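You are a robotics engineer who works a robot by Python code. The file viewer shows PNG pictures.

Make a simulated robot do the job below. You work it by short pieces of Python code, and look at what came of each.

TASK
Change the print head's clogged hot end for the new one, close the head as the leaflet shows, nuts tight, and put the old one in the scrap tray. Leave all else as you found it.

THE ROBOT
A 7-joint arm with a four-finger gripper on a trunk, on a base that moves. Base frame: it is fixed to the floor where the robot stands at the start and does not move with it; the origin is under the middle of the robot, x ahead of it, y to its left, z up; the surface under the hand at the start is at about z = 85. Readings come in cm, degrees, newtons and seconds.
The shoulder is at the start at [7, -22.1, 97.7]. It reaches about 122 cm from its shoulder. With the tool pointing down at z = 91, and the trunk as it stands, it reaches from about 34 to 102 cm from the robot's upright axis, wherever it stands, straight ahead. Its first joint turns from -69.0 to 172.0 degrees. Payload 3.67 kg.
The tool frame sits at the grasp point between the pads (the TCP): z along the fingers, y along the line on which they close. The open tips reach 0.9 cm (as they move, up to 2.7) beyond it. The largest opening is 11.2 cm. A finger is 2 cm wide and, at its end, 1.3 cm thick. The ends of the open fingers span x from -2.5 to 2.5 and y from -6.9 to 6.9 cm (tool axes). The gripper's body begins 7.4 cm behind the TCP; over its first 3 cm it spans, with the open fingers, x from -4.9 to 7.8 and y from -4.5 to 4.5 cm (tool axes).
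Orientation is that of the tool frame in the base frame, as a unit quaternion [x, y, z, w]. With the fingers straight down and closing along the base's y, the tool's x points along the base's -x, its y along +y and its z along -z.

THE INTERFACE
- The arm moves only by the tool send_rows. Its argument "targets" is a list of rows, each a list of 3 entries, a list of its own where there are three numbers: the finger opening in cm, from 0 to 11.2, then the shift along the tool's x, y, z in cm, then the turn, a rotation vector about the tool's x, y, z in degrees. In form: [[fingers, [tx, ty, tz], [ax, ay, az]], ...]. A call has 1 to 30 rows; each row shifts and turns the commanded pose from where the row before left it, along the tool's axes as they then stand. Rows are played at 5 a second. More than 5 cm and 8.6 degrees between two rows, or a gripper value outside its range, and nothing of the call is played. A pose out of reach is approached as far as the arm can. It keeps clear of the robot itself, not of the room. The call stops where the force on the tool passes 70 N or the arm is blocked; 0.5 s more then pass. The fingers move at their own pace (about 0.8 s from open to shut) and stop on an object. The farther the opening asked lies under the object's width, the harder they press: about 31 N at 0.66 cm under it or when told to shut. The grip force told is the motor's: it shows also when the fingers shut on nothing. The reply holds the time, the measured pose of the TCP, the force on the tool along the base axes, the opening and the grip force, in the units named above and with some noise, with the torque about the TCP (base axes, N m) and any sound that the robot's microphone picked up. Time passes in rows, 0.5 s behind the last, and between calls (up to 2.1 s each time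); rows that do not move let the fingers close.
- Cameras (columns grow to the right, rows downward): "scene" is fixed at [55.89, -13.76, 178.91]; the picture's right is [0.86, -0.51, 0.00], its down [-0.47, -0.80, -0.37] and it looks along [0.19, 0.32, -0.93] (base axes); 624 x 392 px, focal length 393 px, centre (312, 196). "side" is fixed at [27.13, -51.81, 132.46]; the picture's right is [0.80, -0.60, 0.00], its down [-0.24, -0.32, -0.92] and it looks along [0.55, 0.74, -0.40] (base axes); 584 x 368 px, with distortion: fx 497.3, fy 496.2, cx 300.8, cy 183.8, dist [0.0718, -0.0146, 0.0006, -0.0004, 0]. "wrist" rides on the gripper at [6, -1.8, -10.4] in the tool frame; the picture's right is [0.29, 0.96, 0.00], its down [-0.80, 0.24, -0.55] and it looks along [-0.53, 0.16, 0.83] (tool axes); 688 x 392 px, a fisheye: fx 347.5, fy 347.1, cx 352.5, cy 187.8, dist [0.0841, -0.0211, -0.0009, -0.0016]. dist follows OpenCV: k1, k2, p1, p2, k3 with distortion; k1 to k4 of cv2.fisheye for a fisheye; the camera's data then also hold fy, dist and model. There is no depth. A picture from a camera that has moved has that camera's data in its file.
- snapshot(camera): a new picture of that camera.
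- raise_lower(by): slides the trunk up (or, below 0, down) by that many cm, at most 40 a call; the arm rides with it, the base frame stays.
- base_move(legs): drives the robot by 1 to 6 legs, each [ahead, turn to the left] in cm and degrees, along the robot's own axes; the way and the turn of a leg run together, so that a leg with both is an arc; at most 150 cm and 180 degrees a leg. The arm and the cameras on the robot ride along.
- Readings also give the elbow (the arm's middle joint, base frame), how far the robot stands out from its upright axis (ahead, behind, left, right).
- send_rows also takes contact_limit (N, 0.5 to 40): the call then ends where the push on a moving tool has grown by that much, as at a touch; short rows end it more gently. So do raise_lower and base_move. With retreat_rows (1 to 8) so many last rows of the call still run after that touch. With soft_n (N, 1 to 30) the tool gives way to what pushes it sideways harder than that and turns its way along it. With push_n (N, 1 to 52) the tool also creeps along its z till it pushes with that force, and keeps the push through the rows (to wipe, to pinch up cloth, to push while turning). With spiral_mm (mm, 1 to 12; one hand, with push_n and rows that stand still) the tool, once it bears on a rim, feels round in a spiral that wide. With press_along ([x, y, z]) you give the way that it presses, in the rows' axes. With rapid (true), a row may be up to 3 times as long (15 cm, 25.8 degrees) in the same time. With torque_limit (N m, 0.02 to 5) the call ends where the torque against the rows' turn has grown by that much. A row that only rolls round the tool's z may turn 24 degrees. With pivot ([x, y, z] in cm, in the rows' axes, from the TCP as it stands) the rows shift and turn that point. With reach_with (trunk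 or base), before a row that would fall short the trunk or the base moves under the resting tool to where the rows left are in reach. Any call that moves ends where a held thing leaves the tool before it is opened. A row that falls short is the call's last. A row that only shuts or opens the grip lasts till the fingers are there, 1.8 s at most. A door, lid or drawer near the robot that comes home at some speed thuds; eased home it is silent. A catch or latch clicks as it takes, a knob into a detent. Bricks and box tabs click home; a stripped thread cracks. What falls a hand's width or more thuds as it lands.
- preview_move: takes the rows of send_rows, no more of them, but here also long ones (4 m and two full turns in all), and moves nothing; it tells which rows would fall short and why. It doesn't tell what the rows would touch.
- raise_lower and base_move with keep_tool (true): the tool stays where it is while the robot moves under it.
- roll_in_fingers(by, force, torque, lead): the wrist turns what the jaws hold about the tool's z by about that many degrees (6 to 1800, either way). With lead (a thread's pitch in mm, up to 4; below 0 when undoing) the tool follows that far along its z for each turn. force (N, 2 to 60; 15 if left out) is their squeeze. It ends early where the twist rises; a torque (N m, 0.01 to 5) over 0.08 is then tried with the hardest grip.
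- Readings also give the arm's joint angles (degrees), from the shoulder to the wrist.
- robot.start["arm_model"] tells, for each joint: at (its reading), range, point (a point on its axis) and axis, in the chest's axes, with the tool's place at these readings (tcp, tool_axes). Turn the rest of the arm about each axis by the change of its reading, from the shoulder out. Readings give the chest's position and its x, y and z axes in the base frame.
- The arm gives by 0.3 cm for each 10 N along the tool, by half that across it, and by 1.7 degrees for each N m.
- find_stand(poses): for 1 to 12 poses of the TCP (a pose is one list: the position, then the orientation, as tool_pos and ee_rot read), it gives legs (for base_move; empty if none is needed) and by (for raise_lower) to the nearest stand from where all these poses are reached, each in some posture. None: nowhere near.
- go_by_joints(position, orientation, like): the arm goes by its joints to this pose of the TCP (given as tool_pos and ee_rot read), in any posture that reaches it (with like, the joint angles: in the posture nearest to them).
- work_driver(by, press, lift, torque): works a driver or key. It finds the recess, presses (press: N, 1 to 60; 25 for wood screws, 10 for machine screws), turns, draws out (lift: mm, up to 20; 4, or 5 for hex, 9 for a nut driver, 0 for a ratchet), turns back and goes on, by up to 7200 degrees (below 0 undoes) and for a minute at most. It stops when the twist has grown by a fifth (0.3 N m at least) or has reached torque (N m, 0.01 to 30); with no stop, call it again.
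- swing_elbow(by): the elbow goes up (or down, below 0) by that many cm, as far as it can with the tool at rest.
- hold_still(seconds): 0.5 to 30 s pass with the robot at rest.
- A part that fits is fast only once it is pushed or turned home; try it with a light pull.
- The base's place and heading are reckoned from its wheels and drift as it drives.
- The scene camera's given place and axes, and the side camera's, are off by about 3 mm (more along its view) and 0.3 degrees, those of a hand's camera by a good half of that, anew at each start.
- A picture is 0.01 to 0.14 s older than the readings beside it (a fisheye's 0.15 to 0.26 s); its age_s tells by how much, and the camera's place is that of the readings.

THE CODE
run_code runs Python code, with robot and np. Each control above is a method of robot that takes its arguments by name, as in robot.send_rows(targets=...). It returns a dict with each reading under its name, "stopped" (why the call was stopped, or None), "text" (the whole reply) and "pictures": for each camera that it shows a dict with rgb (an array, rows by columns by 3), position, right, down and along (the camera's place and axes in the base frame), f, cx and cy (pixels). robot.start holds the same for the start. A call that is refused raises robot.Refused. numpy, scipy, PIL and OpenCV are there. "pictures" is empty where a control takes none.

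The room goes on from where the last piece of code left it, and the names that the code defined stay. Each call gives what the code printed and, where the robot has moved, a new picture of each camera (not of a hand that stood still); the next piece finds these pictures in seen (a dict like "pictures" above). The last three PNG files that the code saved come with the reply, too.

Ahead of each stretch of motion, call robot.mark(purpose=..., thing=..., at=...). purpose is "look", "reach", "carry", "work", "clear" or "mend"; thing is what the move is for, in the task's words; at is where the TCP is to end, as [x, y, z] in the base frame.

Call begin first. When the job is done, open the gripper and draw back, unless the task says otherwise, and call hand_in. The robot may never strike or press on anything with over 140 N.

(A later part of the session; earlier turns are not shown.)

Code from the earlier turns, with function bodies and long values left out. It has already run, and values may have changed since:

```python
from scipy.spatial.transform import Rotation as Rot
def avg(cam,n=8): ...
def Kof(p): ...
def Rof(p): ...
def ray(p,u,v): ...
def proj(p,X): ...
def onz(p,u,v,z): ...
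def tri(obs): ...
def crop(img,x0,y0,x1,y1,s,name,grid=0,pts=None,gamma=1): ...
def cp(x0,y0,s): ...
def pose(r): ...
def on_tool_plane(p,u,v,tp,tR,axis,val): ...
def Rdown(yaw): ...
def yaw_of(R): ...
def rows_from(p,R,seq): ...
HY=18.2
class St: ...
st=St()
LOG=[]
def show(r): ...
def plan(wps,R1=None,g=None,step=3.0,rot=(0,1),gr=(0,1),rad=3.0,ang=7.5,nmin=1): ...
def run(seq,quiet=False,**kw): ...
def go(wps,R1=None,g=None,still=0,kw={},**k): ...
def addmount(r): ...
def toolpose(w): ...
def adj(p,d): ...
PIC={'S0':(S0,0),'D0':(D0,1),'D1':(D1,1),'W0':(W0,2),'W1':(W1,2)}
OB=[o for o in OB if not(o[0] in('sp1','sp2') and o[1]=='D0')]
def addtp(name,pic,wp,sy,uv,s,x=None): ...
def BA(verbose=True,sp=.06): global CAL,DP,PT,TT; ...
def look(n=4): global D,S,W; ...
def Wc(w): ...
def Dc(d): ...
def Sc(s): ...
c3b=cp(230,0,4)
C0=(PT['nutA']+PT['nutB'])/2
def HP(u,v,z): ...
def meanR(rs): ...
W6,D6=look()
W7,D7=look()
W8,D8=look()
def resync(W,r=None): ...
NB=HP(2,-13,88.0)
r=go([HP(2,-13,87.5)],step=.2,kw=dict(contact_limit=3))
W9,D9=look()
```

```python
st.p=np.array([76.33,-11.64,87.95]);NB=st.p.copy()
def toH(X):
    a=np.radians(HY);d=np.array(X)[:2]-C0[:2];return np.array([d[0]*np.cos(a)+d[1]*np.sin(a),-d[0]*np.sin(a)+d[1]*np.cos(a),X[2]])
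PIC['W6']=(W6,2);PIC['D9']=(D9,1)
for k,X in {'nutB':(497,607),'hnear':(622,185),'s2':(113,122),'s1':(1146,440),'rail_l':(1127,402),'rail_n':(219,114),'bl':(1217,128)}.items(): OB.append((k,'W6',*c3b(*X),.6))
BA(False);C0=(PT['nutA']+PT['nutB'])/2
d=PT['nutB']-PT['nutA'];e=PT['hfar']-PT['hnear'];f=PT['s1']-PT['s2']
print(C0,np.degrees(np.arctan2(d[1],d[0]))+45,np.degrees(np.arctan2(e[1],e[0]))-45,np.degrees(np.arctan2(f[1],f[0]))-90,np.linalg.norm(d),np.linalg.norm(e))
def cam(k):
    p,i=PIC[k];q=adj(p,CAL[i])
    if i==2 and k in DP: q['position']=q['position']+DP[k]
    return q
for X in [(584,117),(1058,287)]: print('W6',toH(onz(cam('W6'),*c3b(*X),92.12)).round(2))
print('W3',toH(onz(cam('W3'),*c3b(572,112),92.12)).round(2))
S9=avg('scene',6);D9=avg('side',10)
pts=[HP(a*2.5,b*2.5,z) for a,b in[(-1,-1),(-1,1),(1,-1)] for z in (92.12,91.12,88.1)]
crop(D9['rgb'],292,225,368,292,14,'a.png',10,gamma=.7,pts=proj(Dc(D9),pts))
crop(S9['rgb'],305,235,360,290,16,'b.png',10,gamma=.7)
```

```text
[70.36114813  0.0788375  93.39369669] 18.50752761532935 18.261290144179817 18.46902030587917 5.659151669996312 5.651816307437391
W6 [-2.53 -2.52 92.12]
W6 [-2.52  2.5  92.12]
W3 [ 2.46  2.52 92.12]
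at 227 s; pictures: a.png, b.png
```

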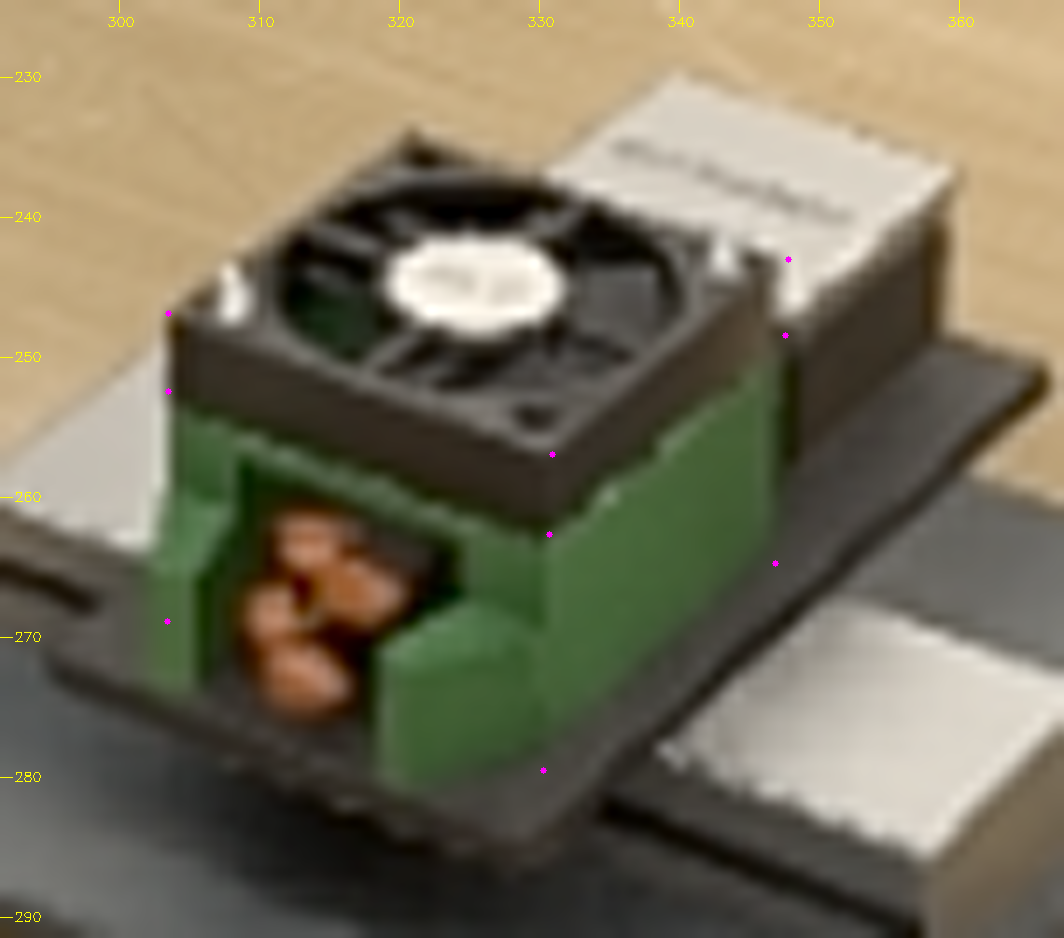

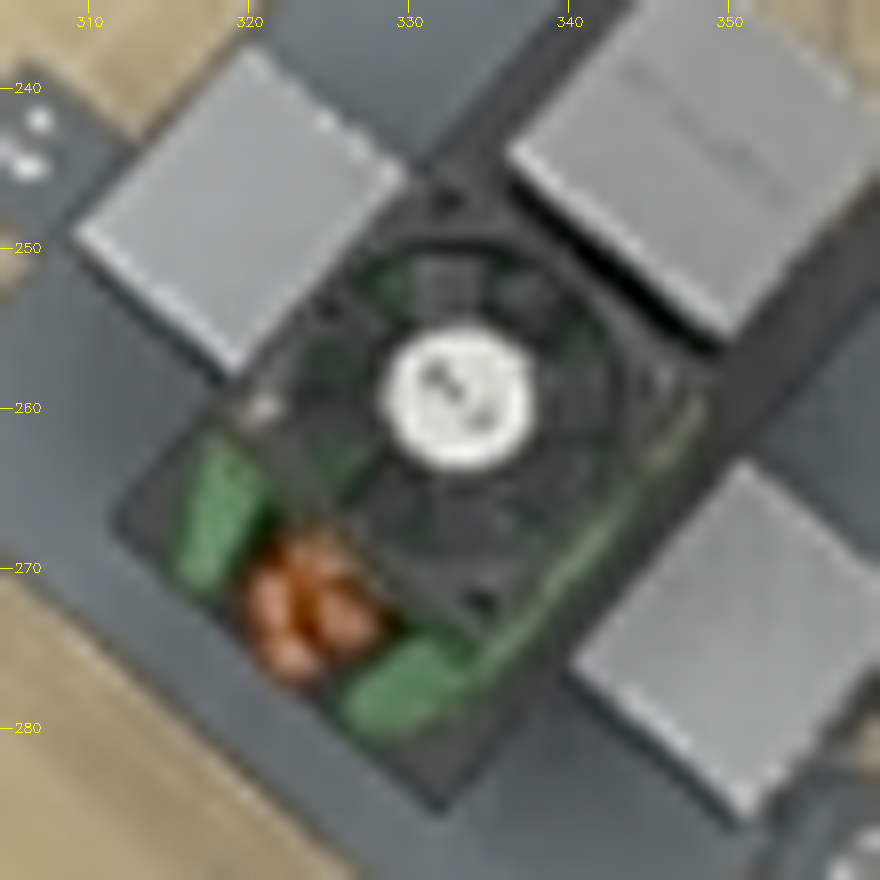

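```python
HY=18.4
robot.mark(purpose='clear',thing='far thumb nut',at=list(NB+[0,0,3]))
r=run([(st.p,st.R,3.0)]*2,quiet=True)
FG=HP(0,0,93.85)
robot.mark(purpose='reach',thing='fan',at=list(FG))
r=go([NB+[0,0,10.3],HP(0,0,98.3),HP(0,0,95.8)],Rdown(HY),g=6.0,gr=(.2,.7),rot=(.1,.9),rad=[5,2.2],step=2.6)
r=go([FG],step=.6,kw=dict(contact_limit=5))
W10,D10=look()
crop(W10['rgb'],230,30,490,260,4,'a.png',10,gamma=.8)
crop(D10['rgb'],290,200,390,300,8,'c.png',10,gamma=.7)
```

```text
t 231.9 pos [70.33  0.25 95.76] yaw 18.42 tilt [-0.34 -0.06] F [0.2, 0.7, -0.5] T [0.02, -0.03, 0.01] w 6.0 ff 0.1 stop None | cmd [70.36  0.08 95.8 ] J [155.7, -9.7, 16.4, 99.5, 2.1, -54.9, -0.7]
    ["joints allow a turn about the tool's z of: [20.0, -220.0]"]
t 233.2 pos [70.39  0.07 93.68] yaw 18.42 tilt [-0.34 -0.06] F [0.4, -0.6, -0.1] T [0.01, 0.0, -0.04] w 6.0 ff 0.0 stop None | cmd [70.36  0.08 93.85] J [154.6, -9.9, 16.3, 100.3, 2.1, -52.9, -0.7]
    ["joints allow a turn about the tool's z of: [20.0, -220.0]"]
cam tool [70.52  0.09 93.88] mount [  5.92  -1.84 -10.6 ]
at 233 s; pictures: scene, wrist, side, a.png, c.png
```

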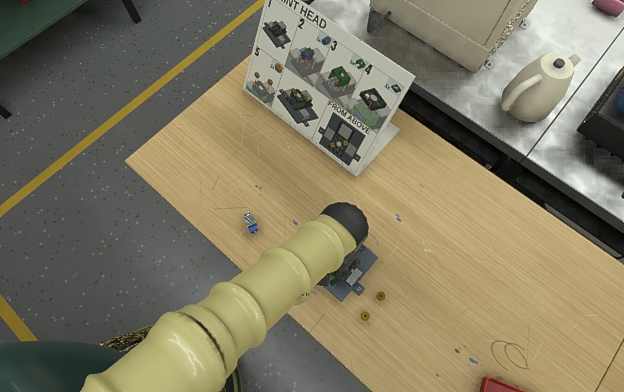

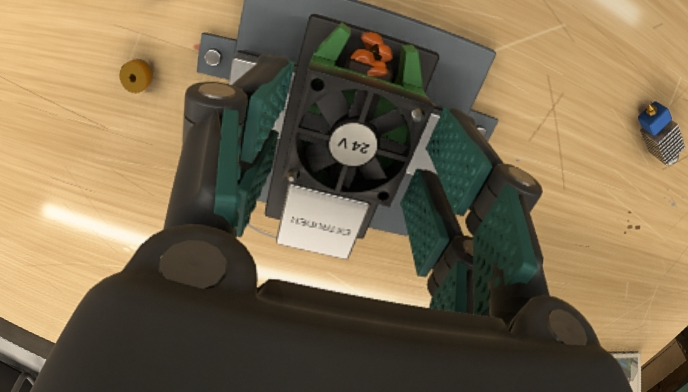

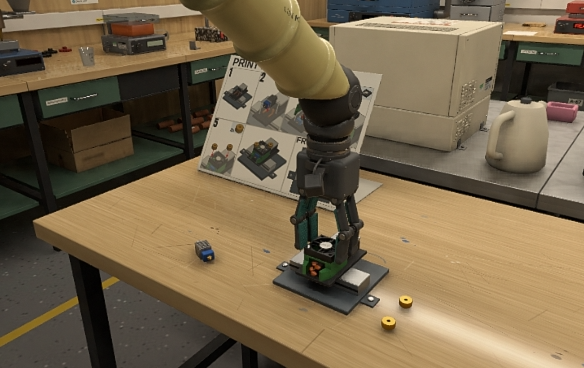

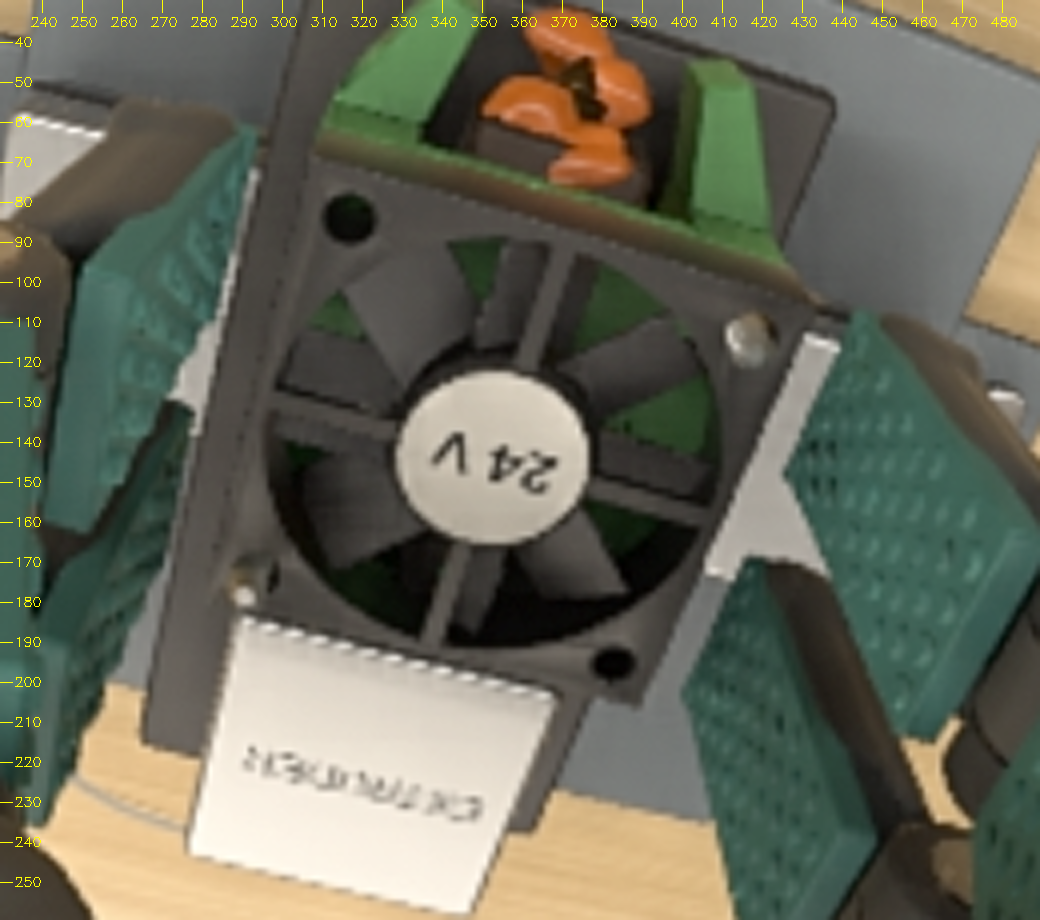

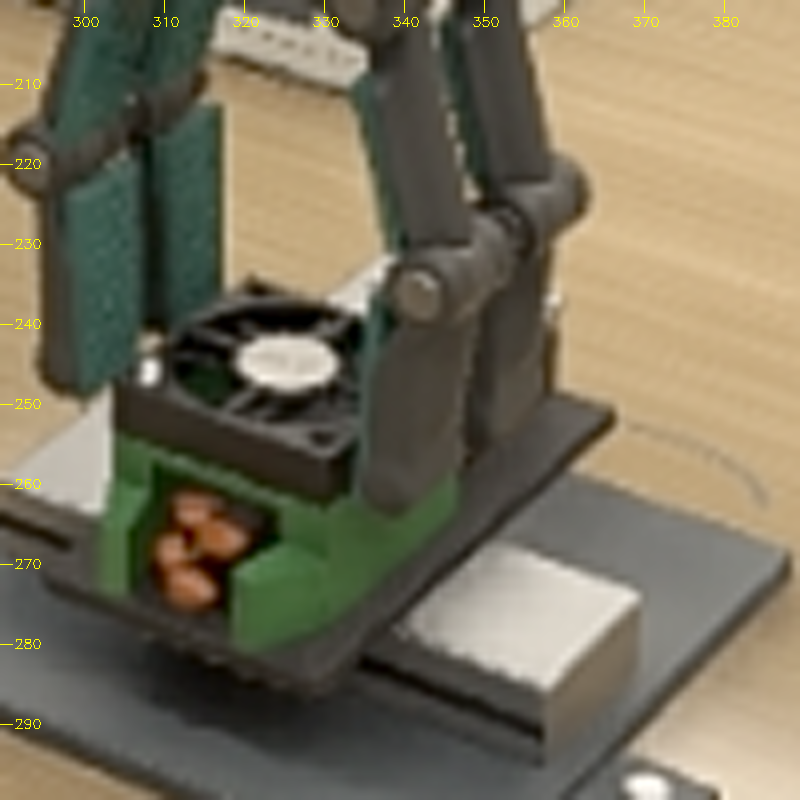

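```python
def intool(w,uv,axis,val):
    tp,tR=toolpose(w);return on_tool_plane(Wc(w),*uv,tp,tR,axis,val)
c10=cp(230,30,4)
for X in [(350,217),(613,663),(493,457)]: print(intool(W10,c10(*X),2,93.82-92.12).round(2))
robot.mark(purpose='reach',thing='fan',at=list(FG))
r=run([(st.p,st.R,4.0)]*2)
W11,D11=look()
robot.mark(purpose='carry',thing='fan',at=list(HP(-2,-21,87.7)))
r=go([FG+[0,0,2.6]],step=.6,kw=dict(contact_limit=8))
W12,D12=look()
crop(W11['rgb'],230,30,490,260,4,'a.png',10,gamma=.8)
crop(W12['rgb'],230,30,490,260,4,'b.png',10,gamma=.8)
crop(D12['rgb'],290,200,390,300,8,'c.png',10,gamma=.7)
```

```text
[ 2.12 -1.97  1.7 ]
[-1.81  1.92  1.7 ]
[ 0.17 -0.03  1.7 ]
t 234.0 pos [70.38  0.08 93.65] yaw 18.42 tilt [-0.34 -0.06] F [0.9, -0.2, 0.7] T [0.01, 0.01, 0.02] w 5.02 ff 28.3 stop None | cmd [70.36  0.08 93.85] J [154.6, -9.9, 16.3, 100.3, 2.1, -52.9, -0.8]
    ['mean force: [0.03, -0.21, 0.68]', "joints allow a turn about the tool's z of: [20.0, -220.0]"]
cam tool [70.51  0.1  93.87] mount [  5.92  -1.84 -10.61]
t 235.7 pos [70.45  0.14 96.3 ] yaw 18.42 tilt [-0.34 -0.06] F [-0.1, -1.0, -0.1] T [0.04, -0.02, 0.02] w 5.02 ff 28.4 stop None | cmd [70.36  0.08 96.45] J [156.0, -9.5, 16.5, 99.1, 2.0, -55.5, -0.7]
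    ["joints allow a turn about the tool's z of: [20.0, -220.0]"]
cam tool [70.42  0.05 96.38] mount [  6.1   -1.9  -10.48]
at 236 s; pictures: scene, wrist, side, a.png, b.png, c.png
```

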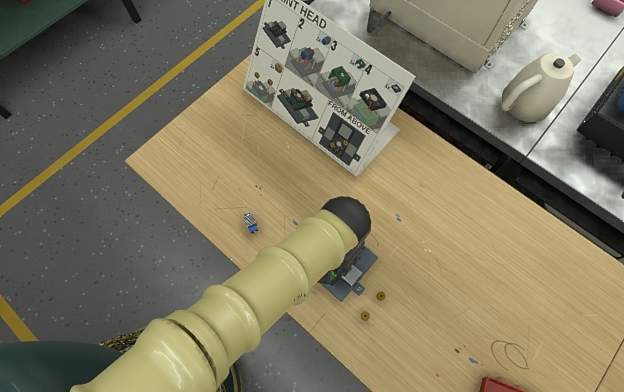

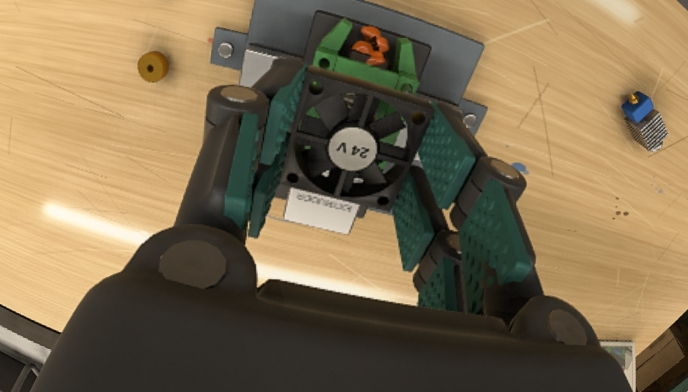

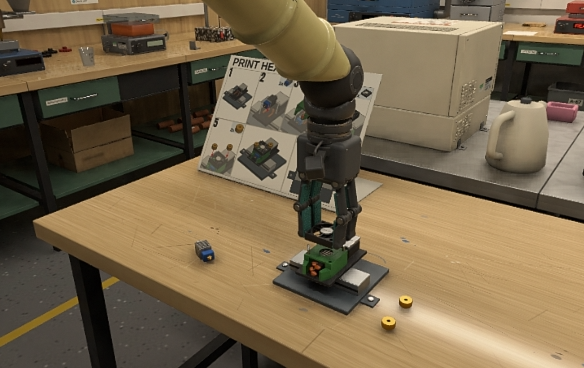

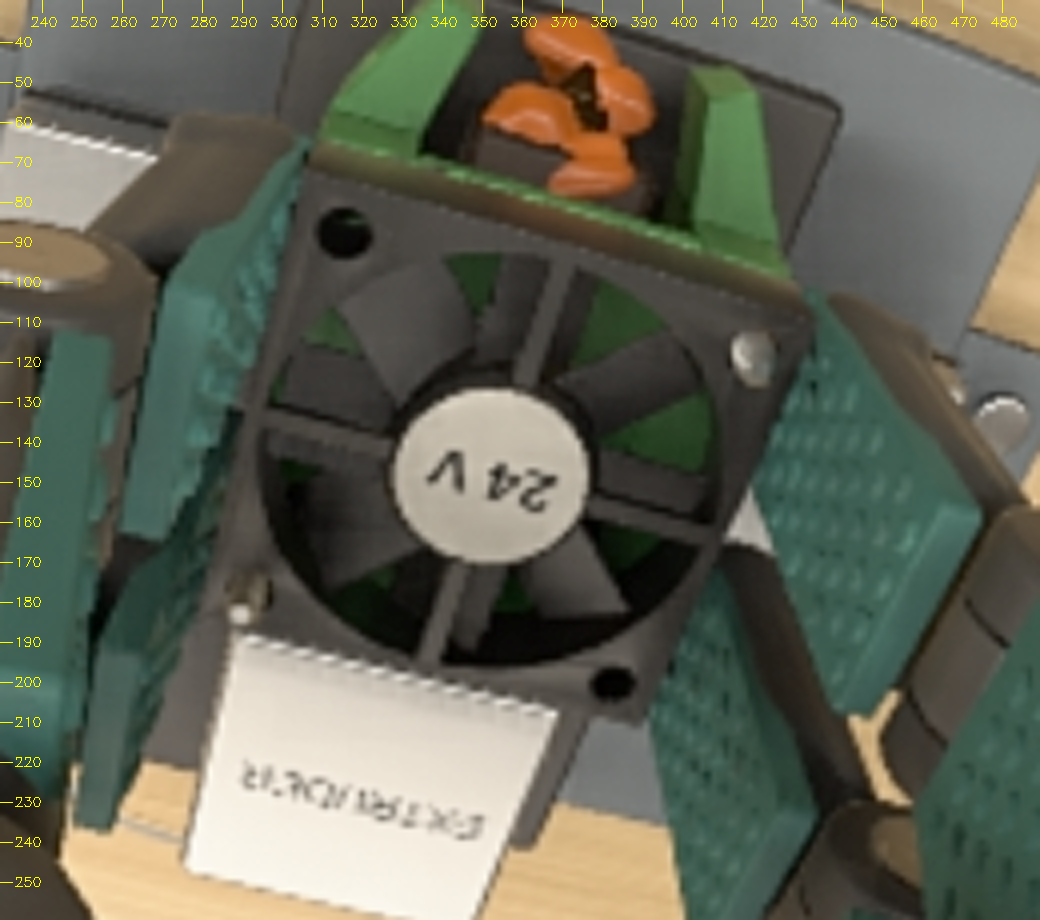

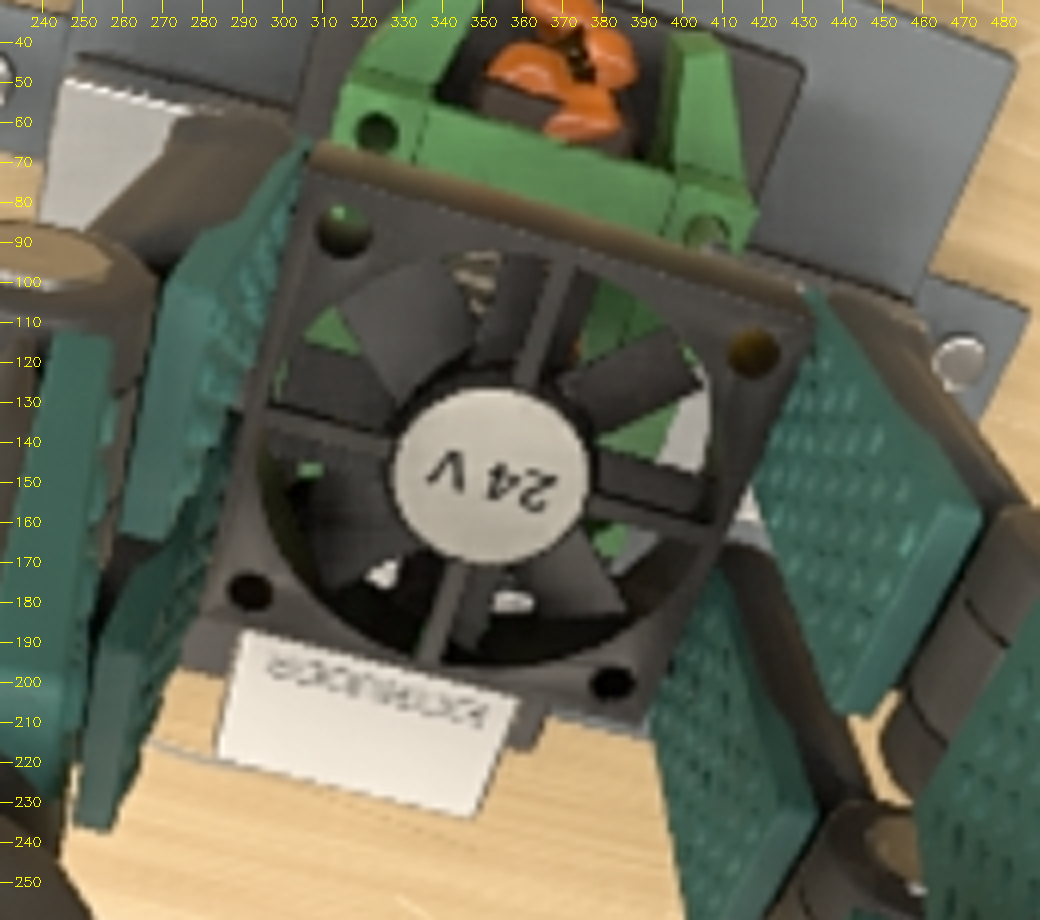

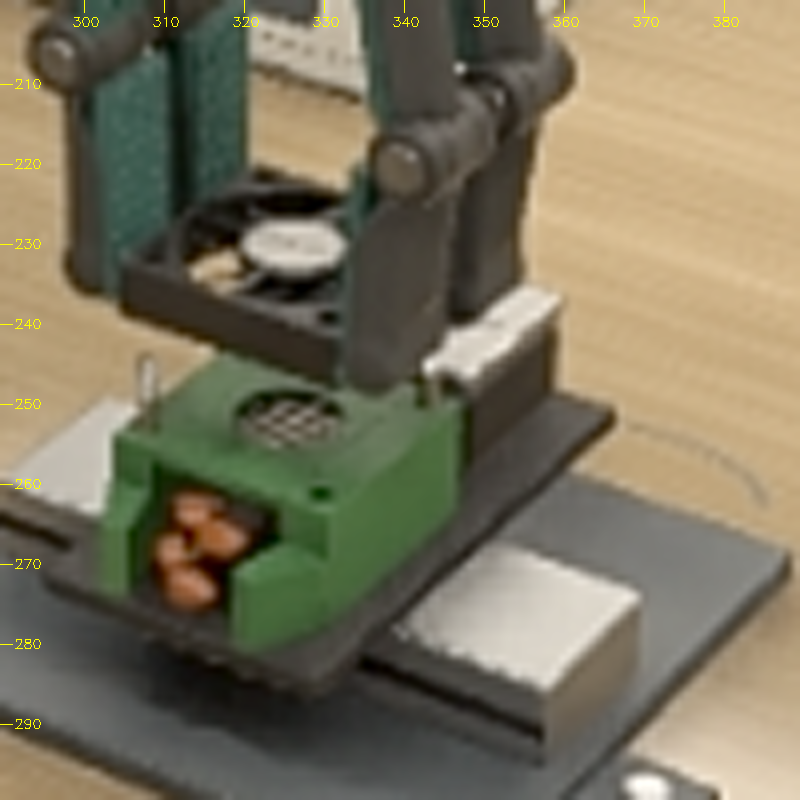

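```python
FP=HP(-1,-21,87.75)
r=go([HP(-1,-21,96.45),HP(-1,-21,88.5)],rad=[6],step=3.0)
r=go([HP(-1,-21,87.3)],step=.2,kw=dict(contact_limit=3))
W13,D13=look()
crop(W13['rgb'],230,30,490,260,4,'a.png',10,gamma=.8)
```

```text
t 238.5 pos [ 75.95 -20.15  88.37] yaw 18.30 tilt [ 0.15 -0.21] F [0.1, 0.2, -0.4] T [0.01, 0.02, -0.03] w 5.02 ff 28.2 stop None | cmd [ 76.04 -20.16  88.5 ] J [147.8, 2.5, 4.7, 99.7, -6.5, -48.4, -11.5]
    ["joints allow a turn about the tool's z of: [80.0, -200.0]"]
t 240.4 pos [ 76.08 -20.02  87.87] yaw 18.30 tilt [ 0.04 -0.23] F [0.5, 1.0, 1.0] T [0.06, 0.04, -0.02] w 5.02 ff 27.8 stop stopped in row 7: the force on the tool changed by as much as was asked; the commanded pose now lies on the row's line, as far along as the tool got | cmd [ 76.08 -20.02  87.87] J [147.3, 2.5, 4.7, 99.7, -6.5, -48.0, -11.5]
    ["joints allow a turn about the tool's z of: [80.0, -200.0]", "stopped in row 7: the force on the tool changed by as much as was asked; the commanded pose now lies on the row's line, as far along as the tool got"]
cam tool [ 76.19 -20.12  87.75] mount [  5.96  -1.97 -10.27]
at 240 s; pictures: scene, wrist, side, a.png
```

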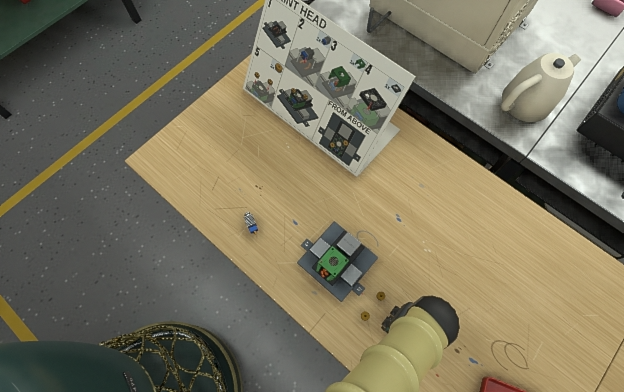

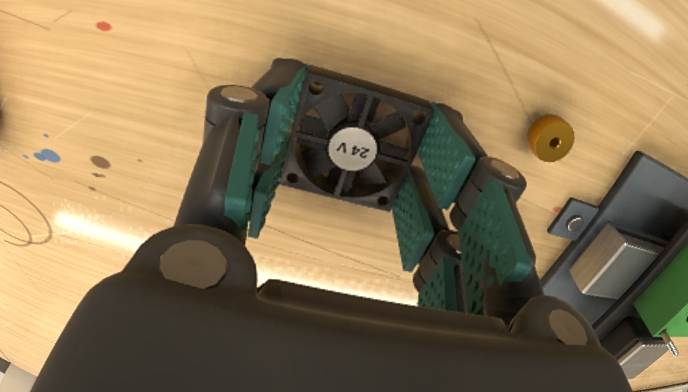

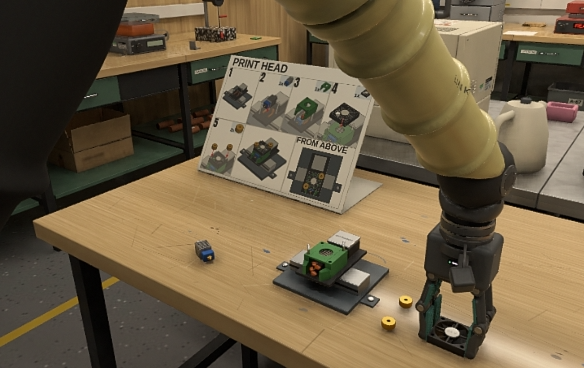

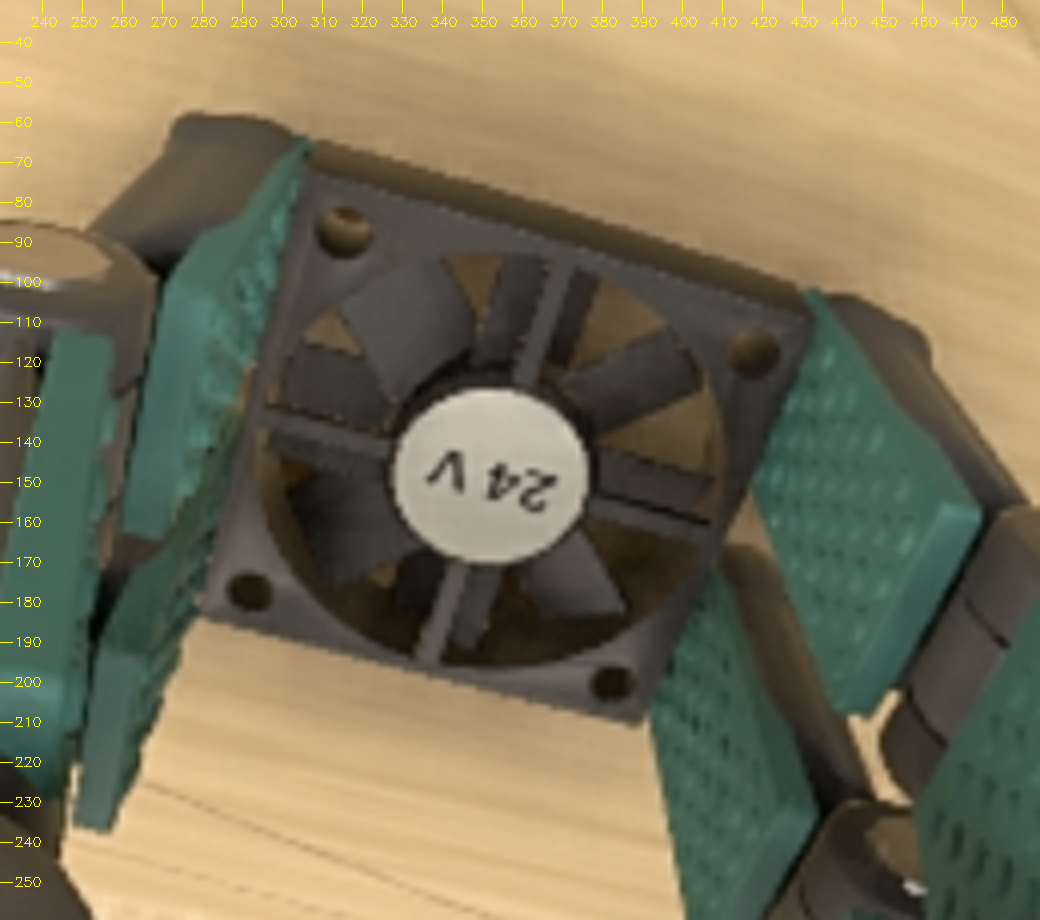

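```python
FP=HP(-1,-21,87.8);st.p=FP.copy()
robot.mark(purpose='clear',thing='fan',at=list(FP+[0,0,3]))
r=run([(st.p,st.R,6.2)]*2,quiet=True)
SG=HP(0,0,91.75)
robot.mark(purpose='reach',thing='green shroud',at=list(SG))
r=go([FP+[0,0,9.8],HP(0,0,97.6),HP(0,0,94.3)],rad=[6,2.6],step=3.0)
r=go([SG],step=.7,kw=dict(contact_limit=5))
r=run([(st.p,st.R,4.0)]*2)
W14,D14=look()
crop(W14['rgb'],230,30,490,260,4,'a.png',10,gamma=.8)
crop(D14['rgb'],290,200,390,300,8,'c.png',10,gamma=.7)
```

```text
t 244.3 pos [70.43  0.32 94.18] yaw 18.30 tilt [ 0.04 -0.23] F [0.9, 0.0, 0.3] T [0.0, 0.01, -0.01] w 6.23 ff 0.0 stop None | cmd [70.36  0.08 94.3 ] J [155.0, -9.8, 16.6, 100.4, 1.7, -53.0, -0.3]
    ["joints allow a turn about the tool's z of: [20.0, -220.0]"]
t 246.0 pos [70.23  0.14 91.68] yaw 18.30 tilt [ 0.04 -0.23] F [0.5, -0.3, -1.0] T [-0.01, -0.01, -0.01] w 6.23 ff 0.1 stop None | cmd [70.36  0.08 91.75] J [153.5, -10.2, 16.4, 101.5, 1.7, -50.3, -0.3]
    ["joints allow a turn about the tool's z of: [20.0, -220.0]"]
t 246.8 pos [70.24  0.11 91.67] yaw 18.30 tilt [ 0.04 -0.23] F [-0.1, -1.1, -0.6] T [-0.01, 0.05, 0.01] w 4.98 ff 28.2 stop None | cmd [70.36  0.08 91.75] J [153.5, -10.2, 16.4, 101.4, 1.6, -50.3, -0.3]
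    ['mean force: [-0.18, -0.68, 0.48]', "joints allow a turn about the tool's z of: [20.0, -220.0]"]
cam tool [70.34  0.11 91.53] mount [  5.94  -1.87 -10.25]
at 247 s; pictures: scene, wrist, side, a.png, c.png
```

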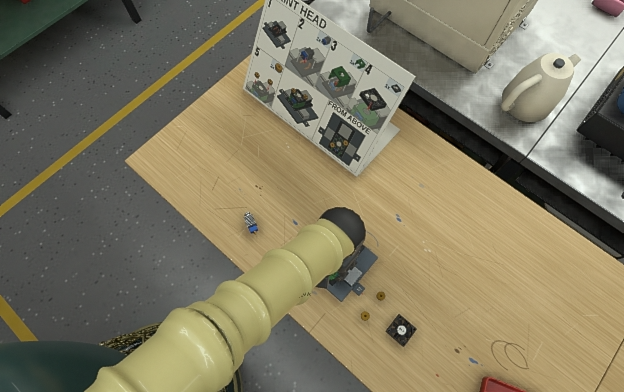

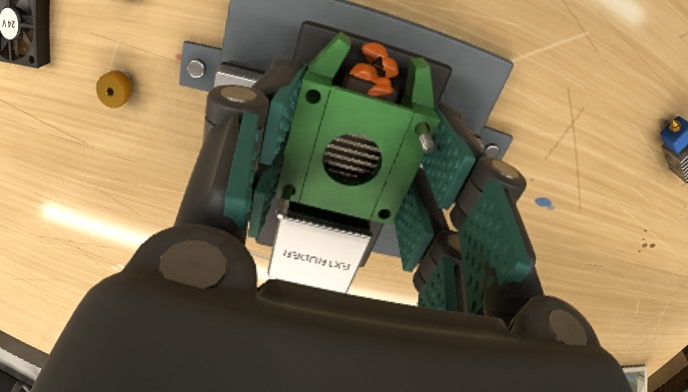

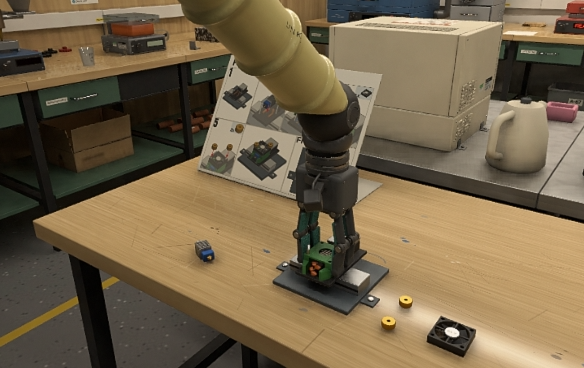

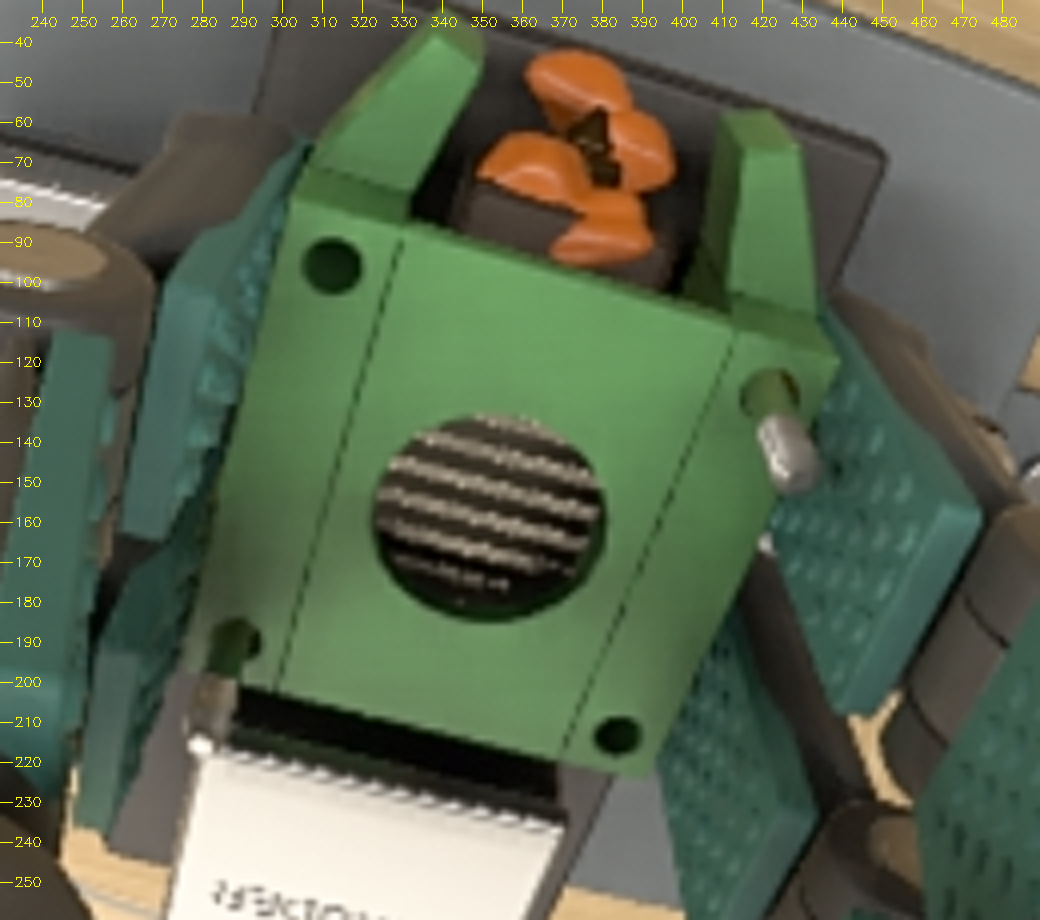

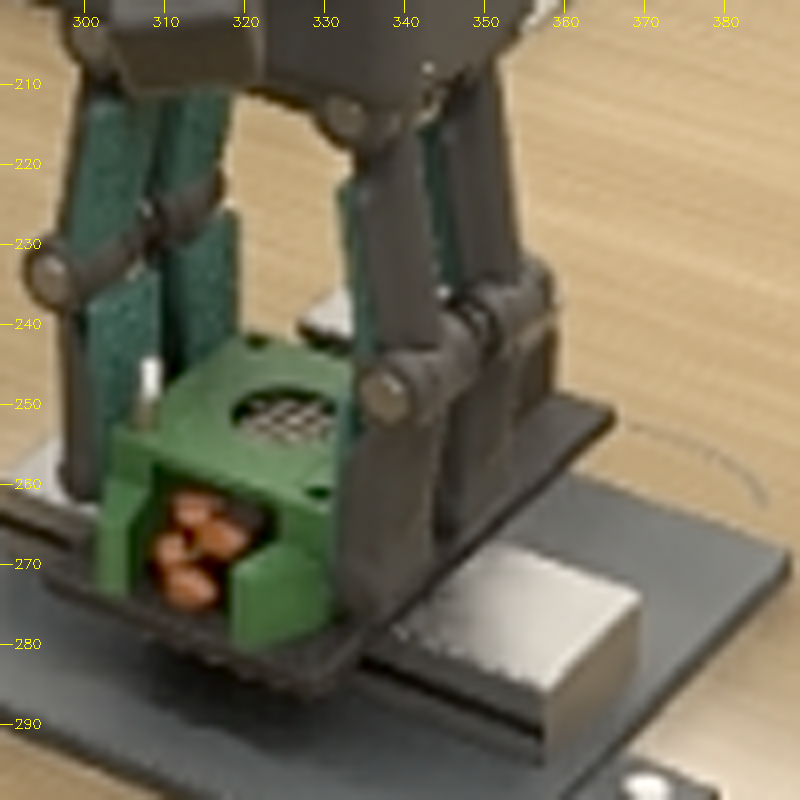

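```python
SP=HP(10,-15,88.4)
robot.mark(purpose='carry',thing='green shroud',at=list(SP))
r=go([SG+[0,0,5.4]],step=.6,kw=dict(contact_limit=8))
W15,D15=look()
crop(W15['rgb'],230,0,490,260,4,'a.png',10,gamma=.8)
crop(D15['rgb'],290,200,390,300,10,'c.png',10,gamma=.7)
```

```text
t 249.8 pos [70.23  0.16 97.21] yaw 18.30 tilt [ 0.02 -0.11] F [-0.7, -1.1, -0.3] T [-0.03, 0.0, -0.03] w 4.98 ff 28.1 stop None | cmd [70.36  0.08 97.15] J [156.6, -9.2, 16.8, 99.2, 1.6, -55.8, -0.2]
    ["joints allow a turn about the tool's z of: [20.0, -220.0]"]
cam tool [70.19  0.17 96.92] mount [  6.07  -1.81 -10.1 ]
at 250 s; pictures: scene, wrist, side, a.png, c.png
```

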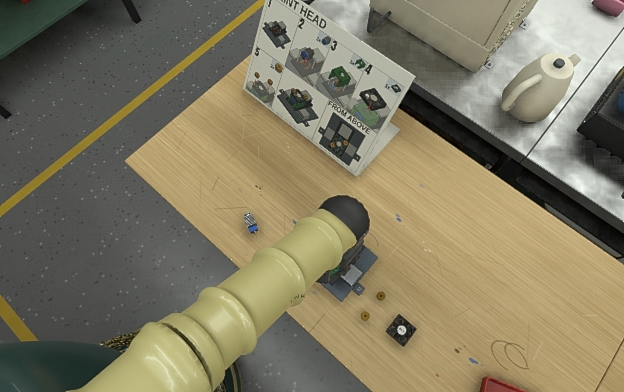

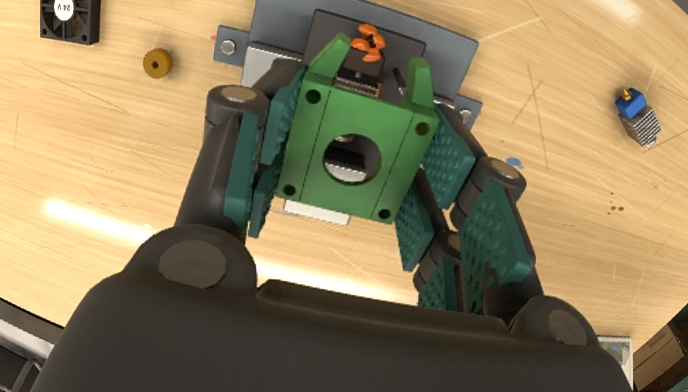

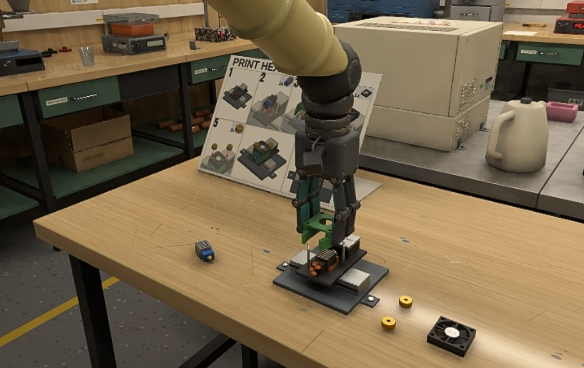

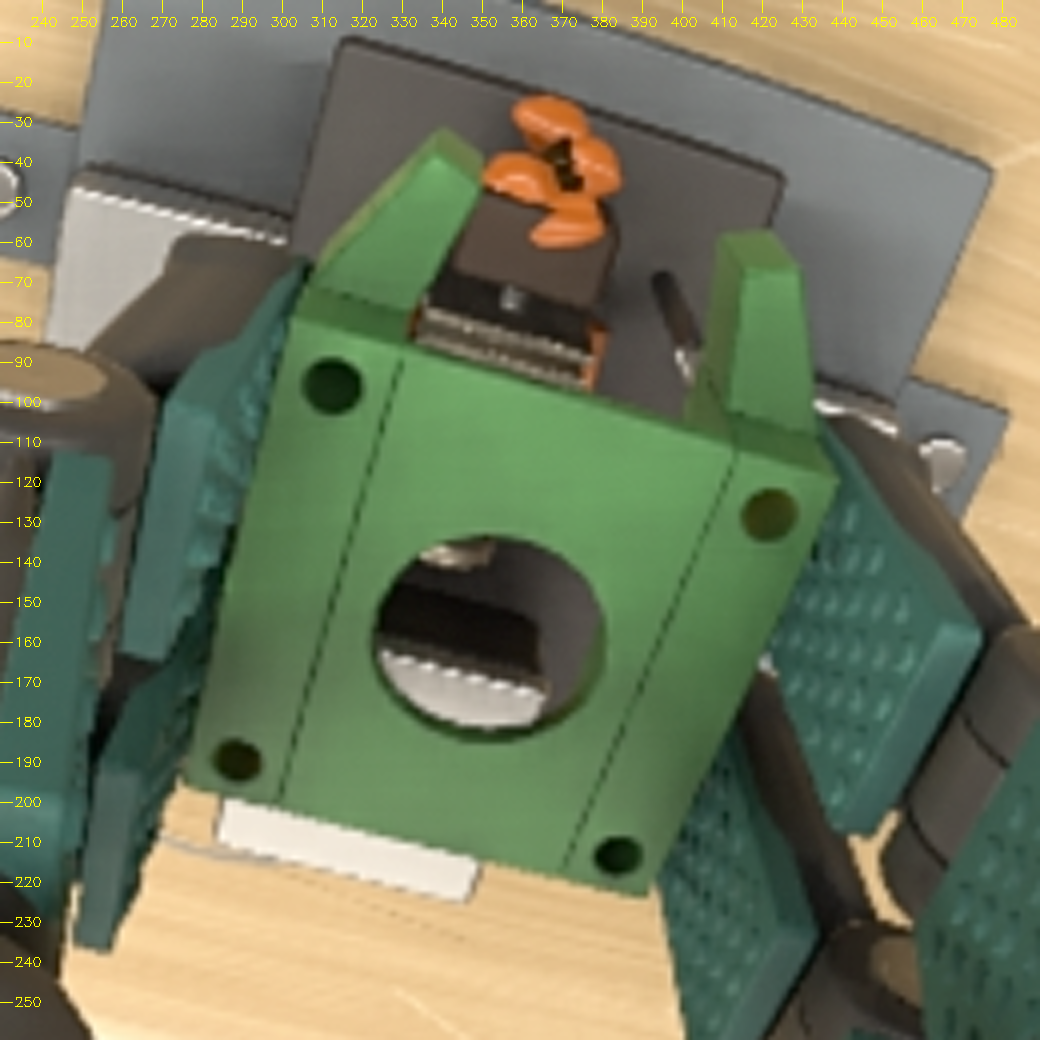

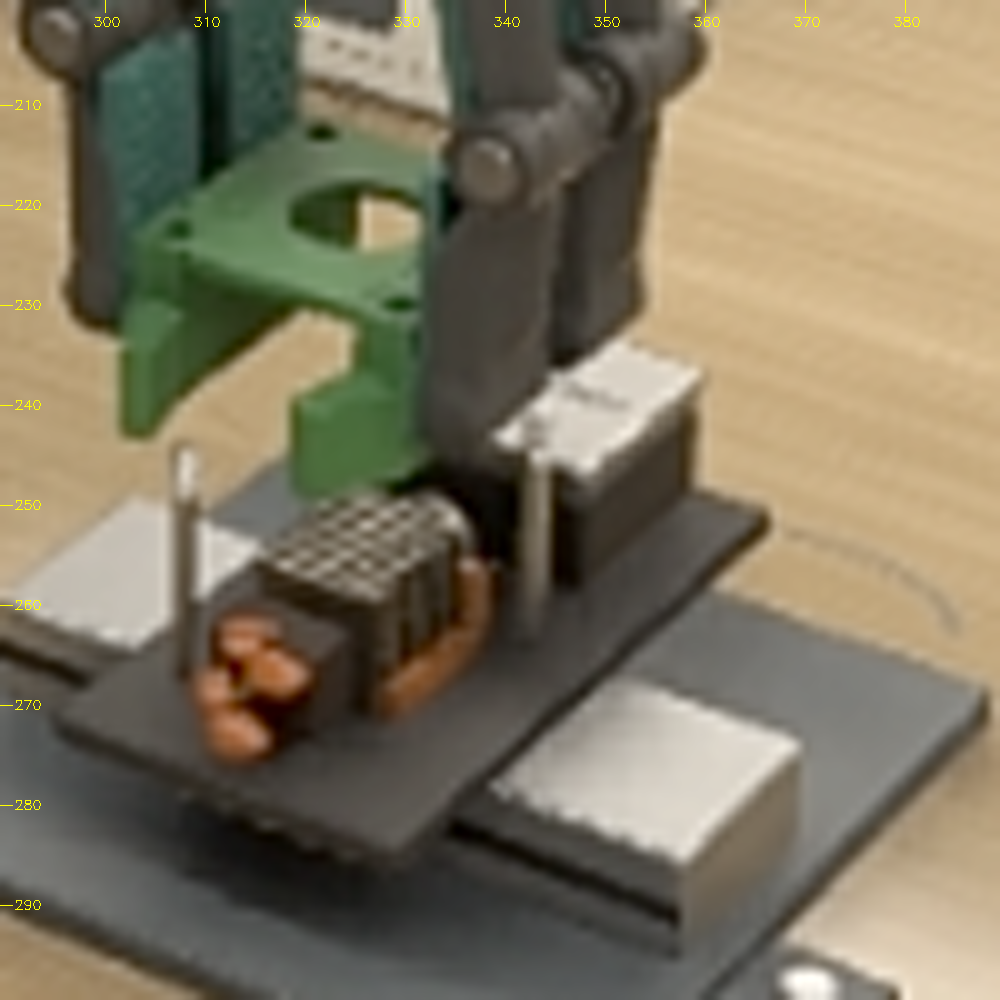

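```python
r=go([HP(10,-15,97.15),HP(10,-15,89.2)],rad=[5],step=3.0)
r=go([HP(10,-15,88.0)],step=.2,kw=dict(contact_limit=3))
W16,D16=look(8);S16=avg('scene',8)
crop(S16['rgb'],305,235,360,290,16,'b.png',10,gamma=.7)
crop(D16['rgb'],292,225,368,292,14,'a.png',10,gamma=.7)
```

```text
t 252.4 pos [ 84.68 -10.81  89.17] yaw 18.30 tilt [ 0.02 -0.11] F [-0.5, 0.7, -0.6] T [-0.02, -0.04, -0.04] w 4.98 ff 27.7 stop None | cmd [ 84.58 -11.    89.2 ] J [139.8, -3.4, 8.8, 83.7, -3.9, -56.2, -7.4]
    ["joints allow a turn about the tool's z of: [60.0, -200.0]"]
t 254.6 pos [ 84.58 -10.81  88.28] yaw 18.30 tilt [ 0.04 -0.23] F [0.3, -0.4, 0.1] T [0.0, -0.01, 0.04] w 4.98 ff 27.9 stop stopped in row 9: the force on the tool changed by as much as was asked; the commanded pose now lies on the row's line, as far along as the tool got | cmd [ 84.58 -10.81  88.28] J [139.3, -3.5, 8.7, 83.7, -3.9, -55.5, -7.4]
    ["joints allow a turn about the tool's z of: [70.0, -200.0]", "stopped in row 9: the force on the tool changed by as much as was asked; the commanded pose now lies on the row's line, as far along as the tool got"]
cam tool [ 84.6  -10.99  88.28] mount [  6.09  -2.01 -10.39]
at 255 s; pictures: scene, wrist, side, b.png, a.png
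```

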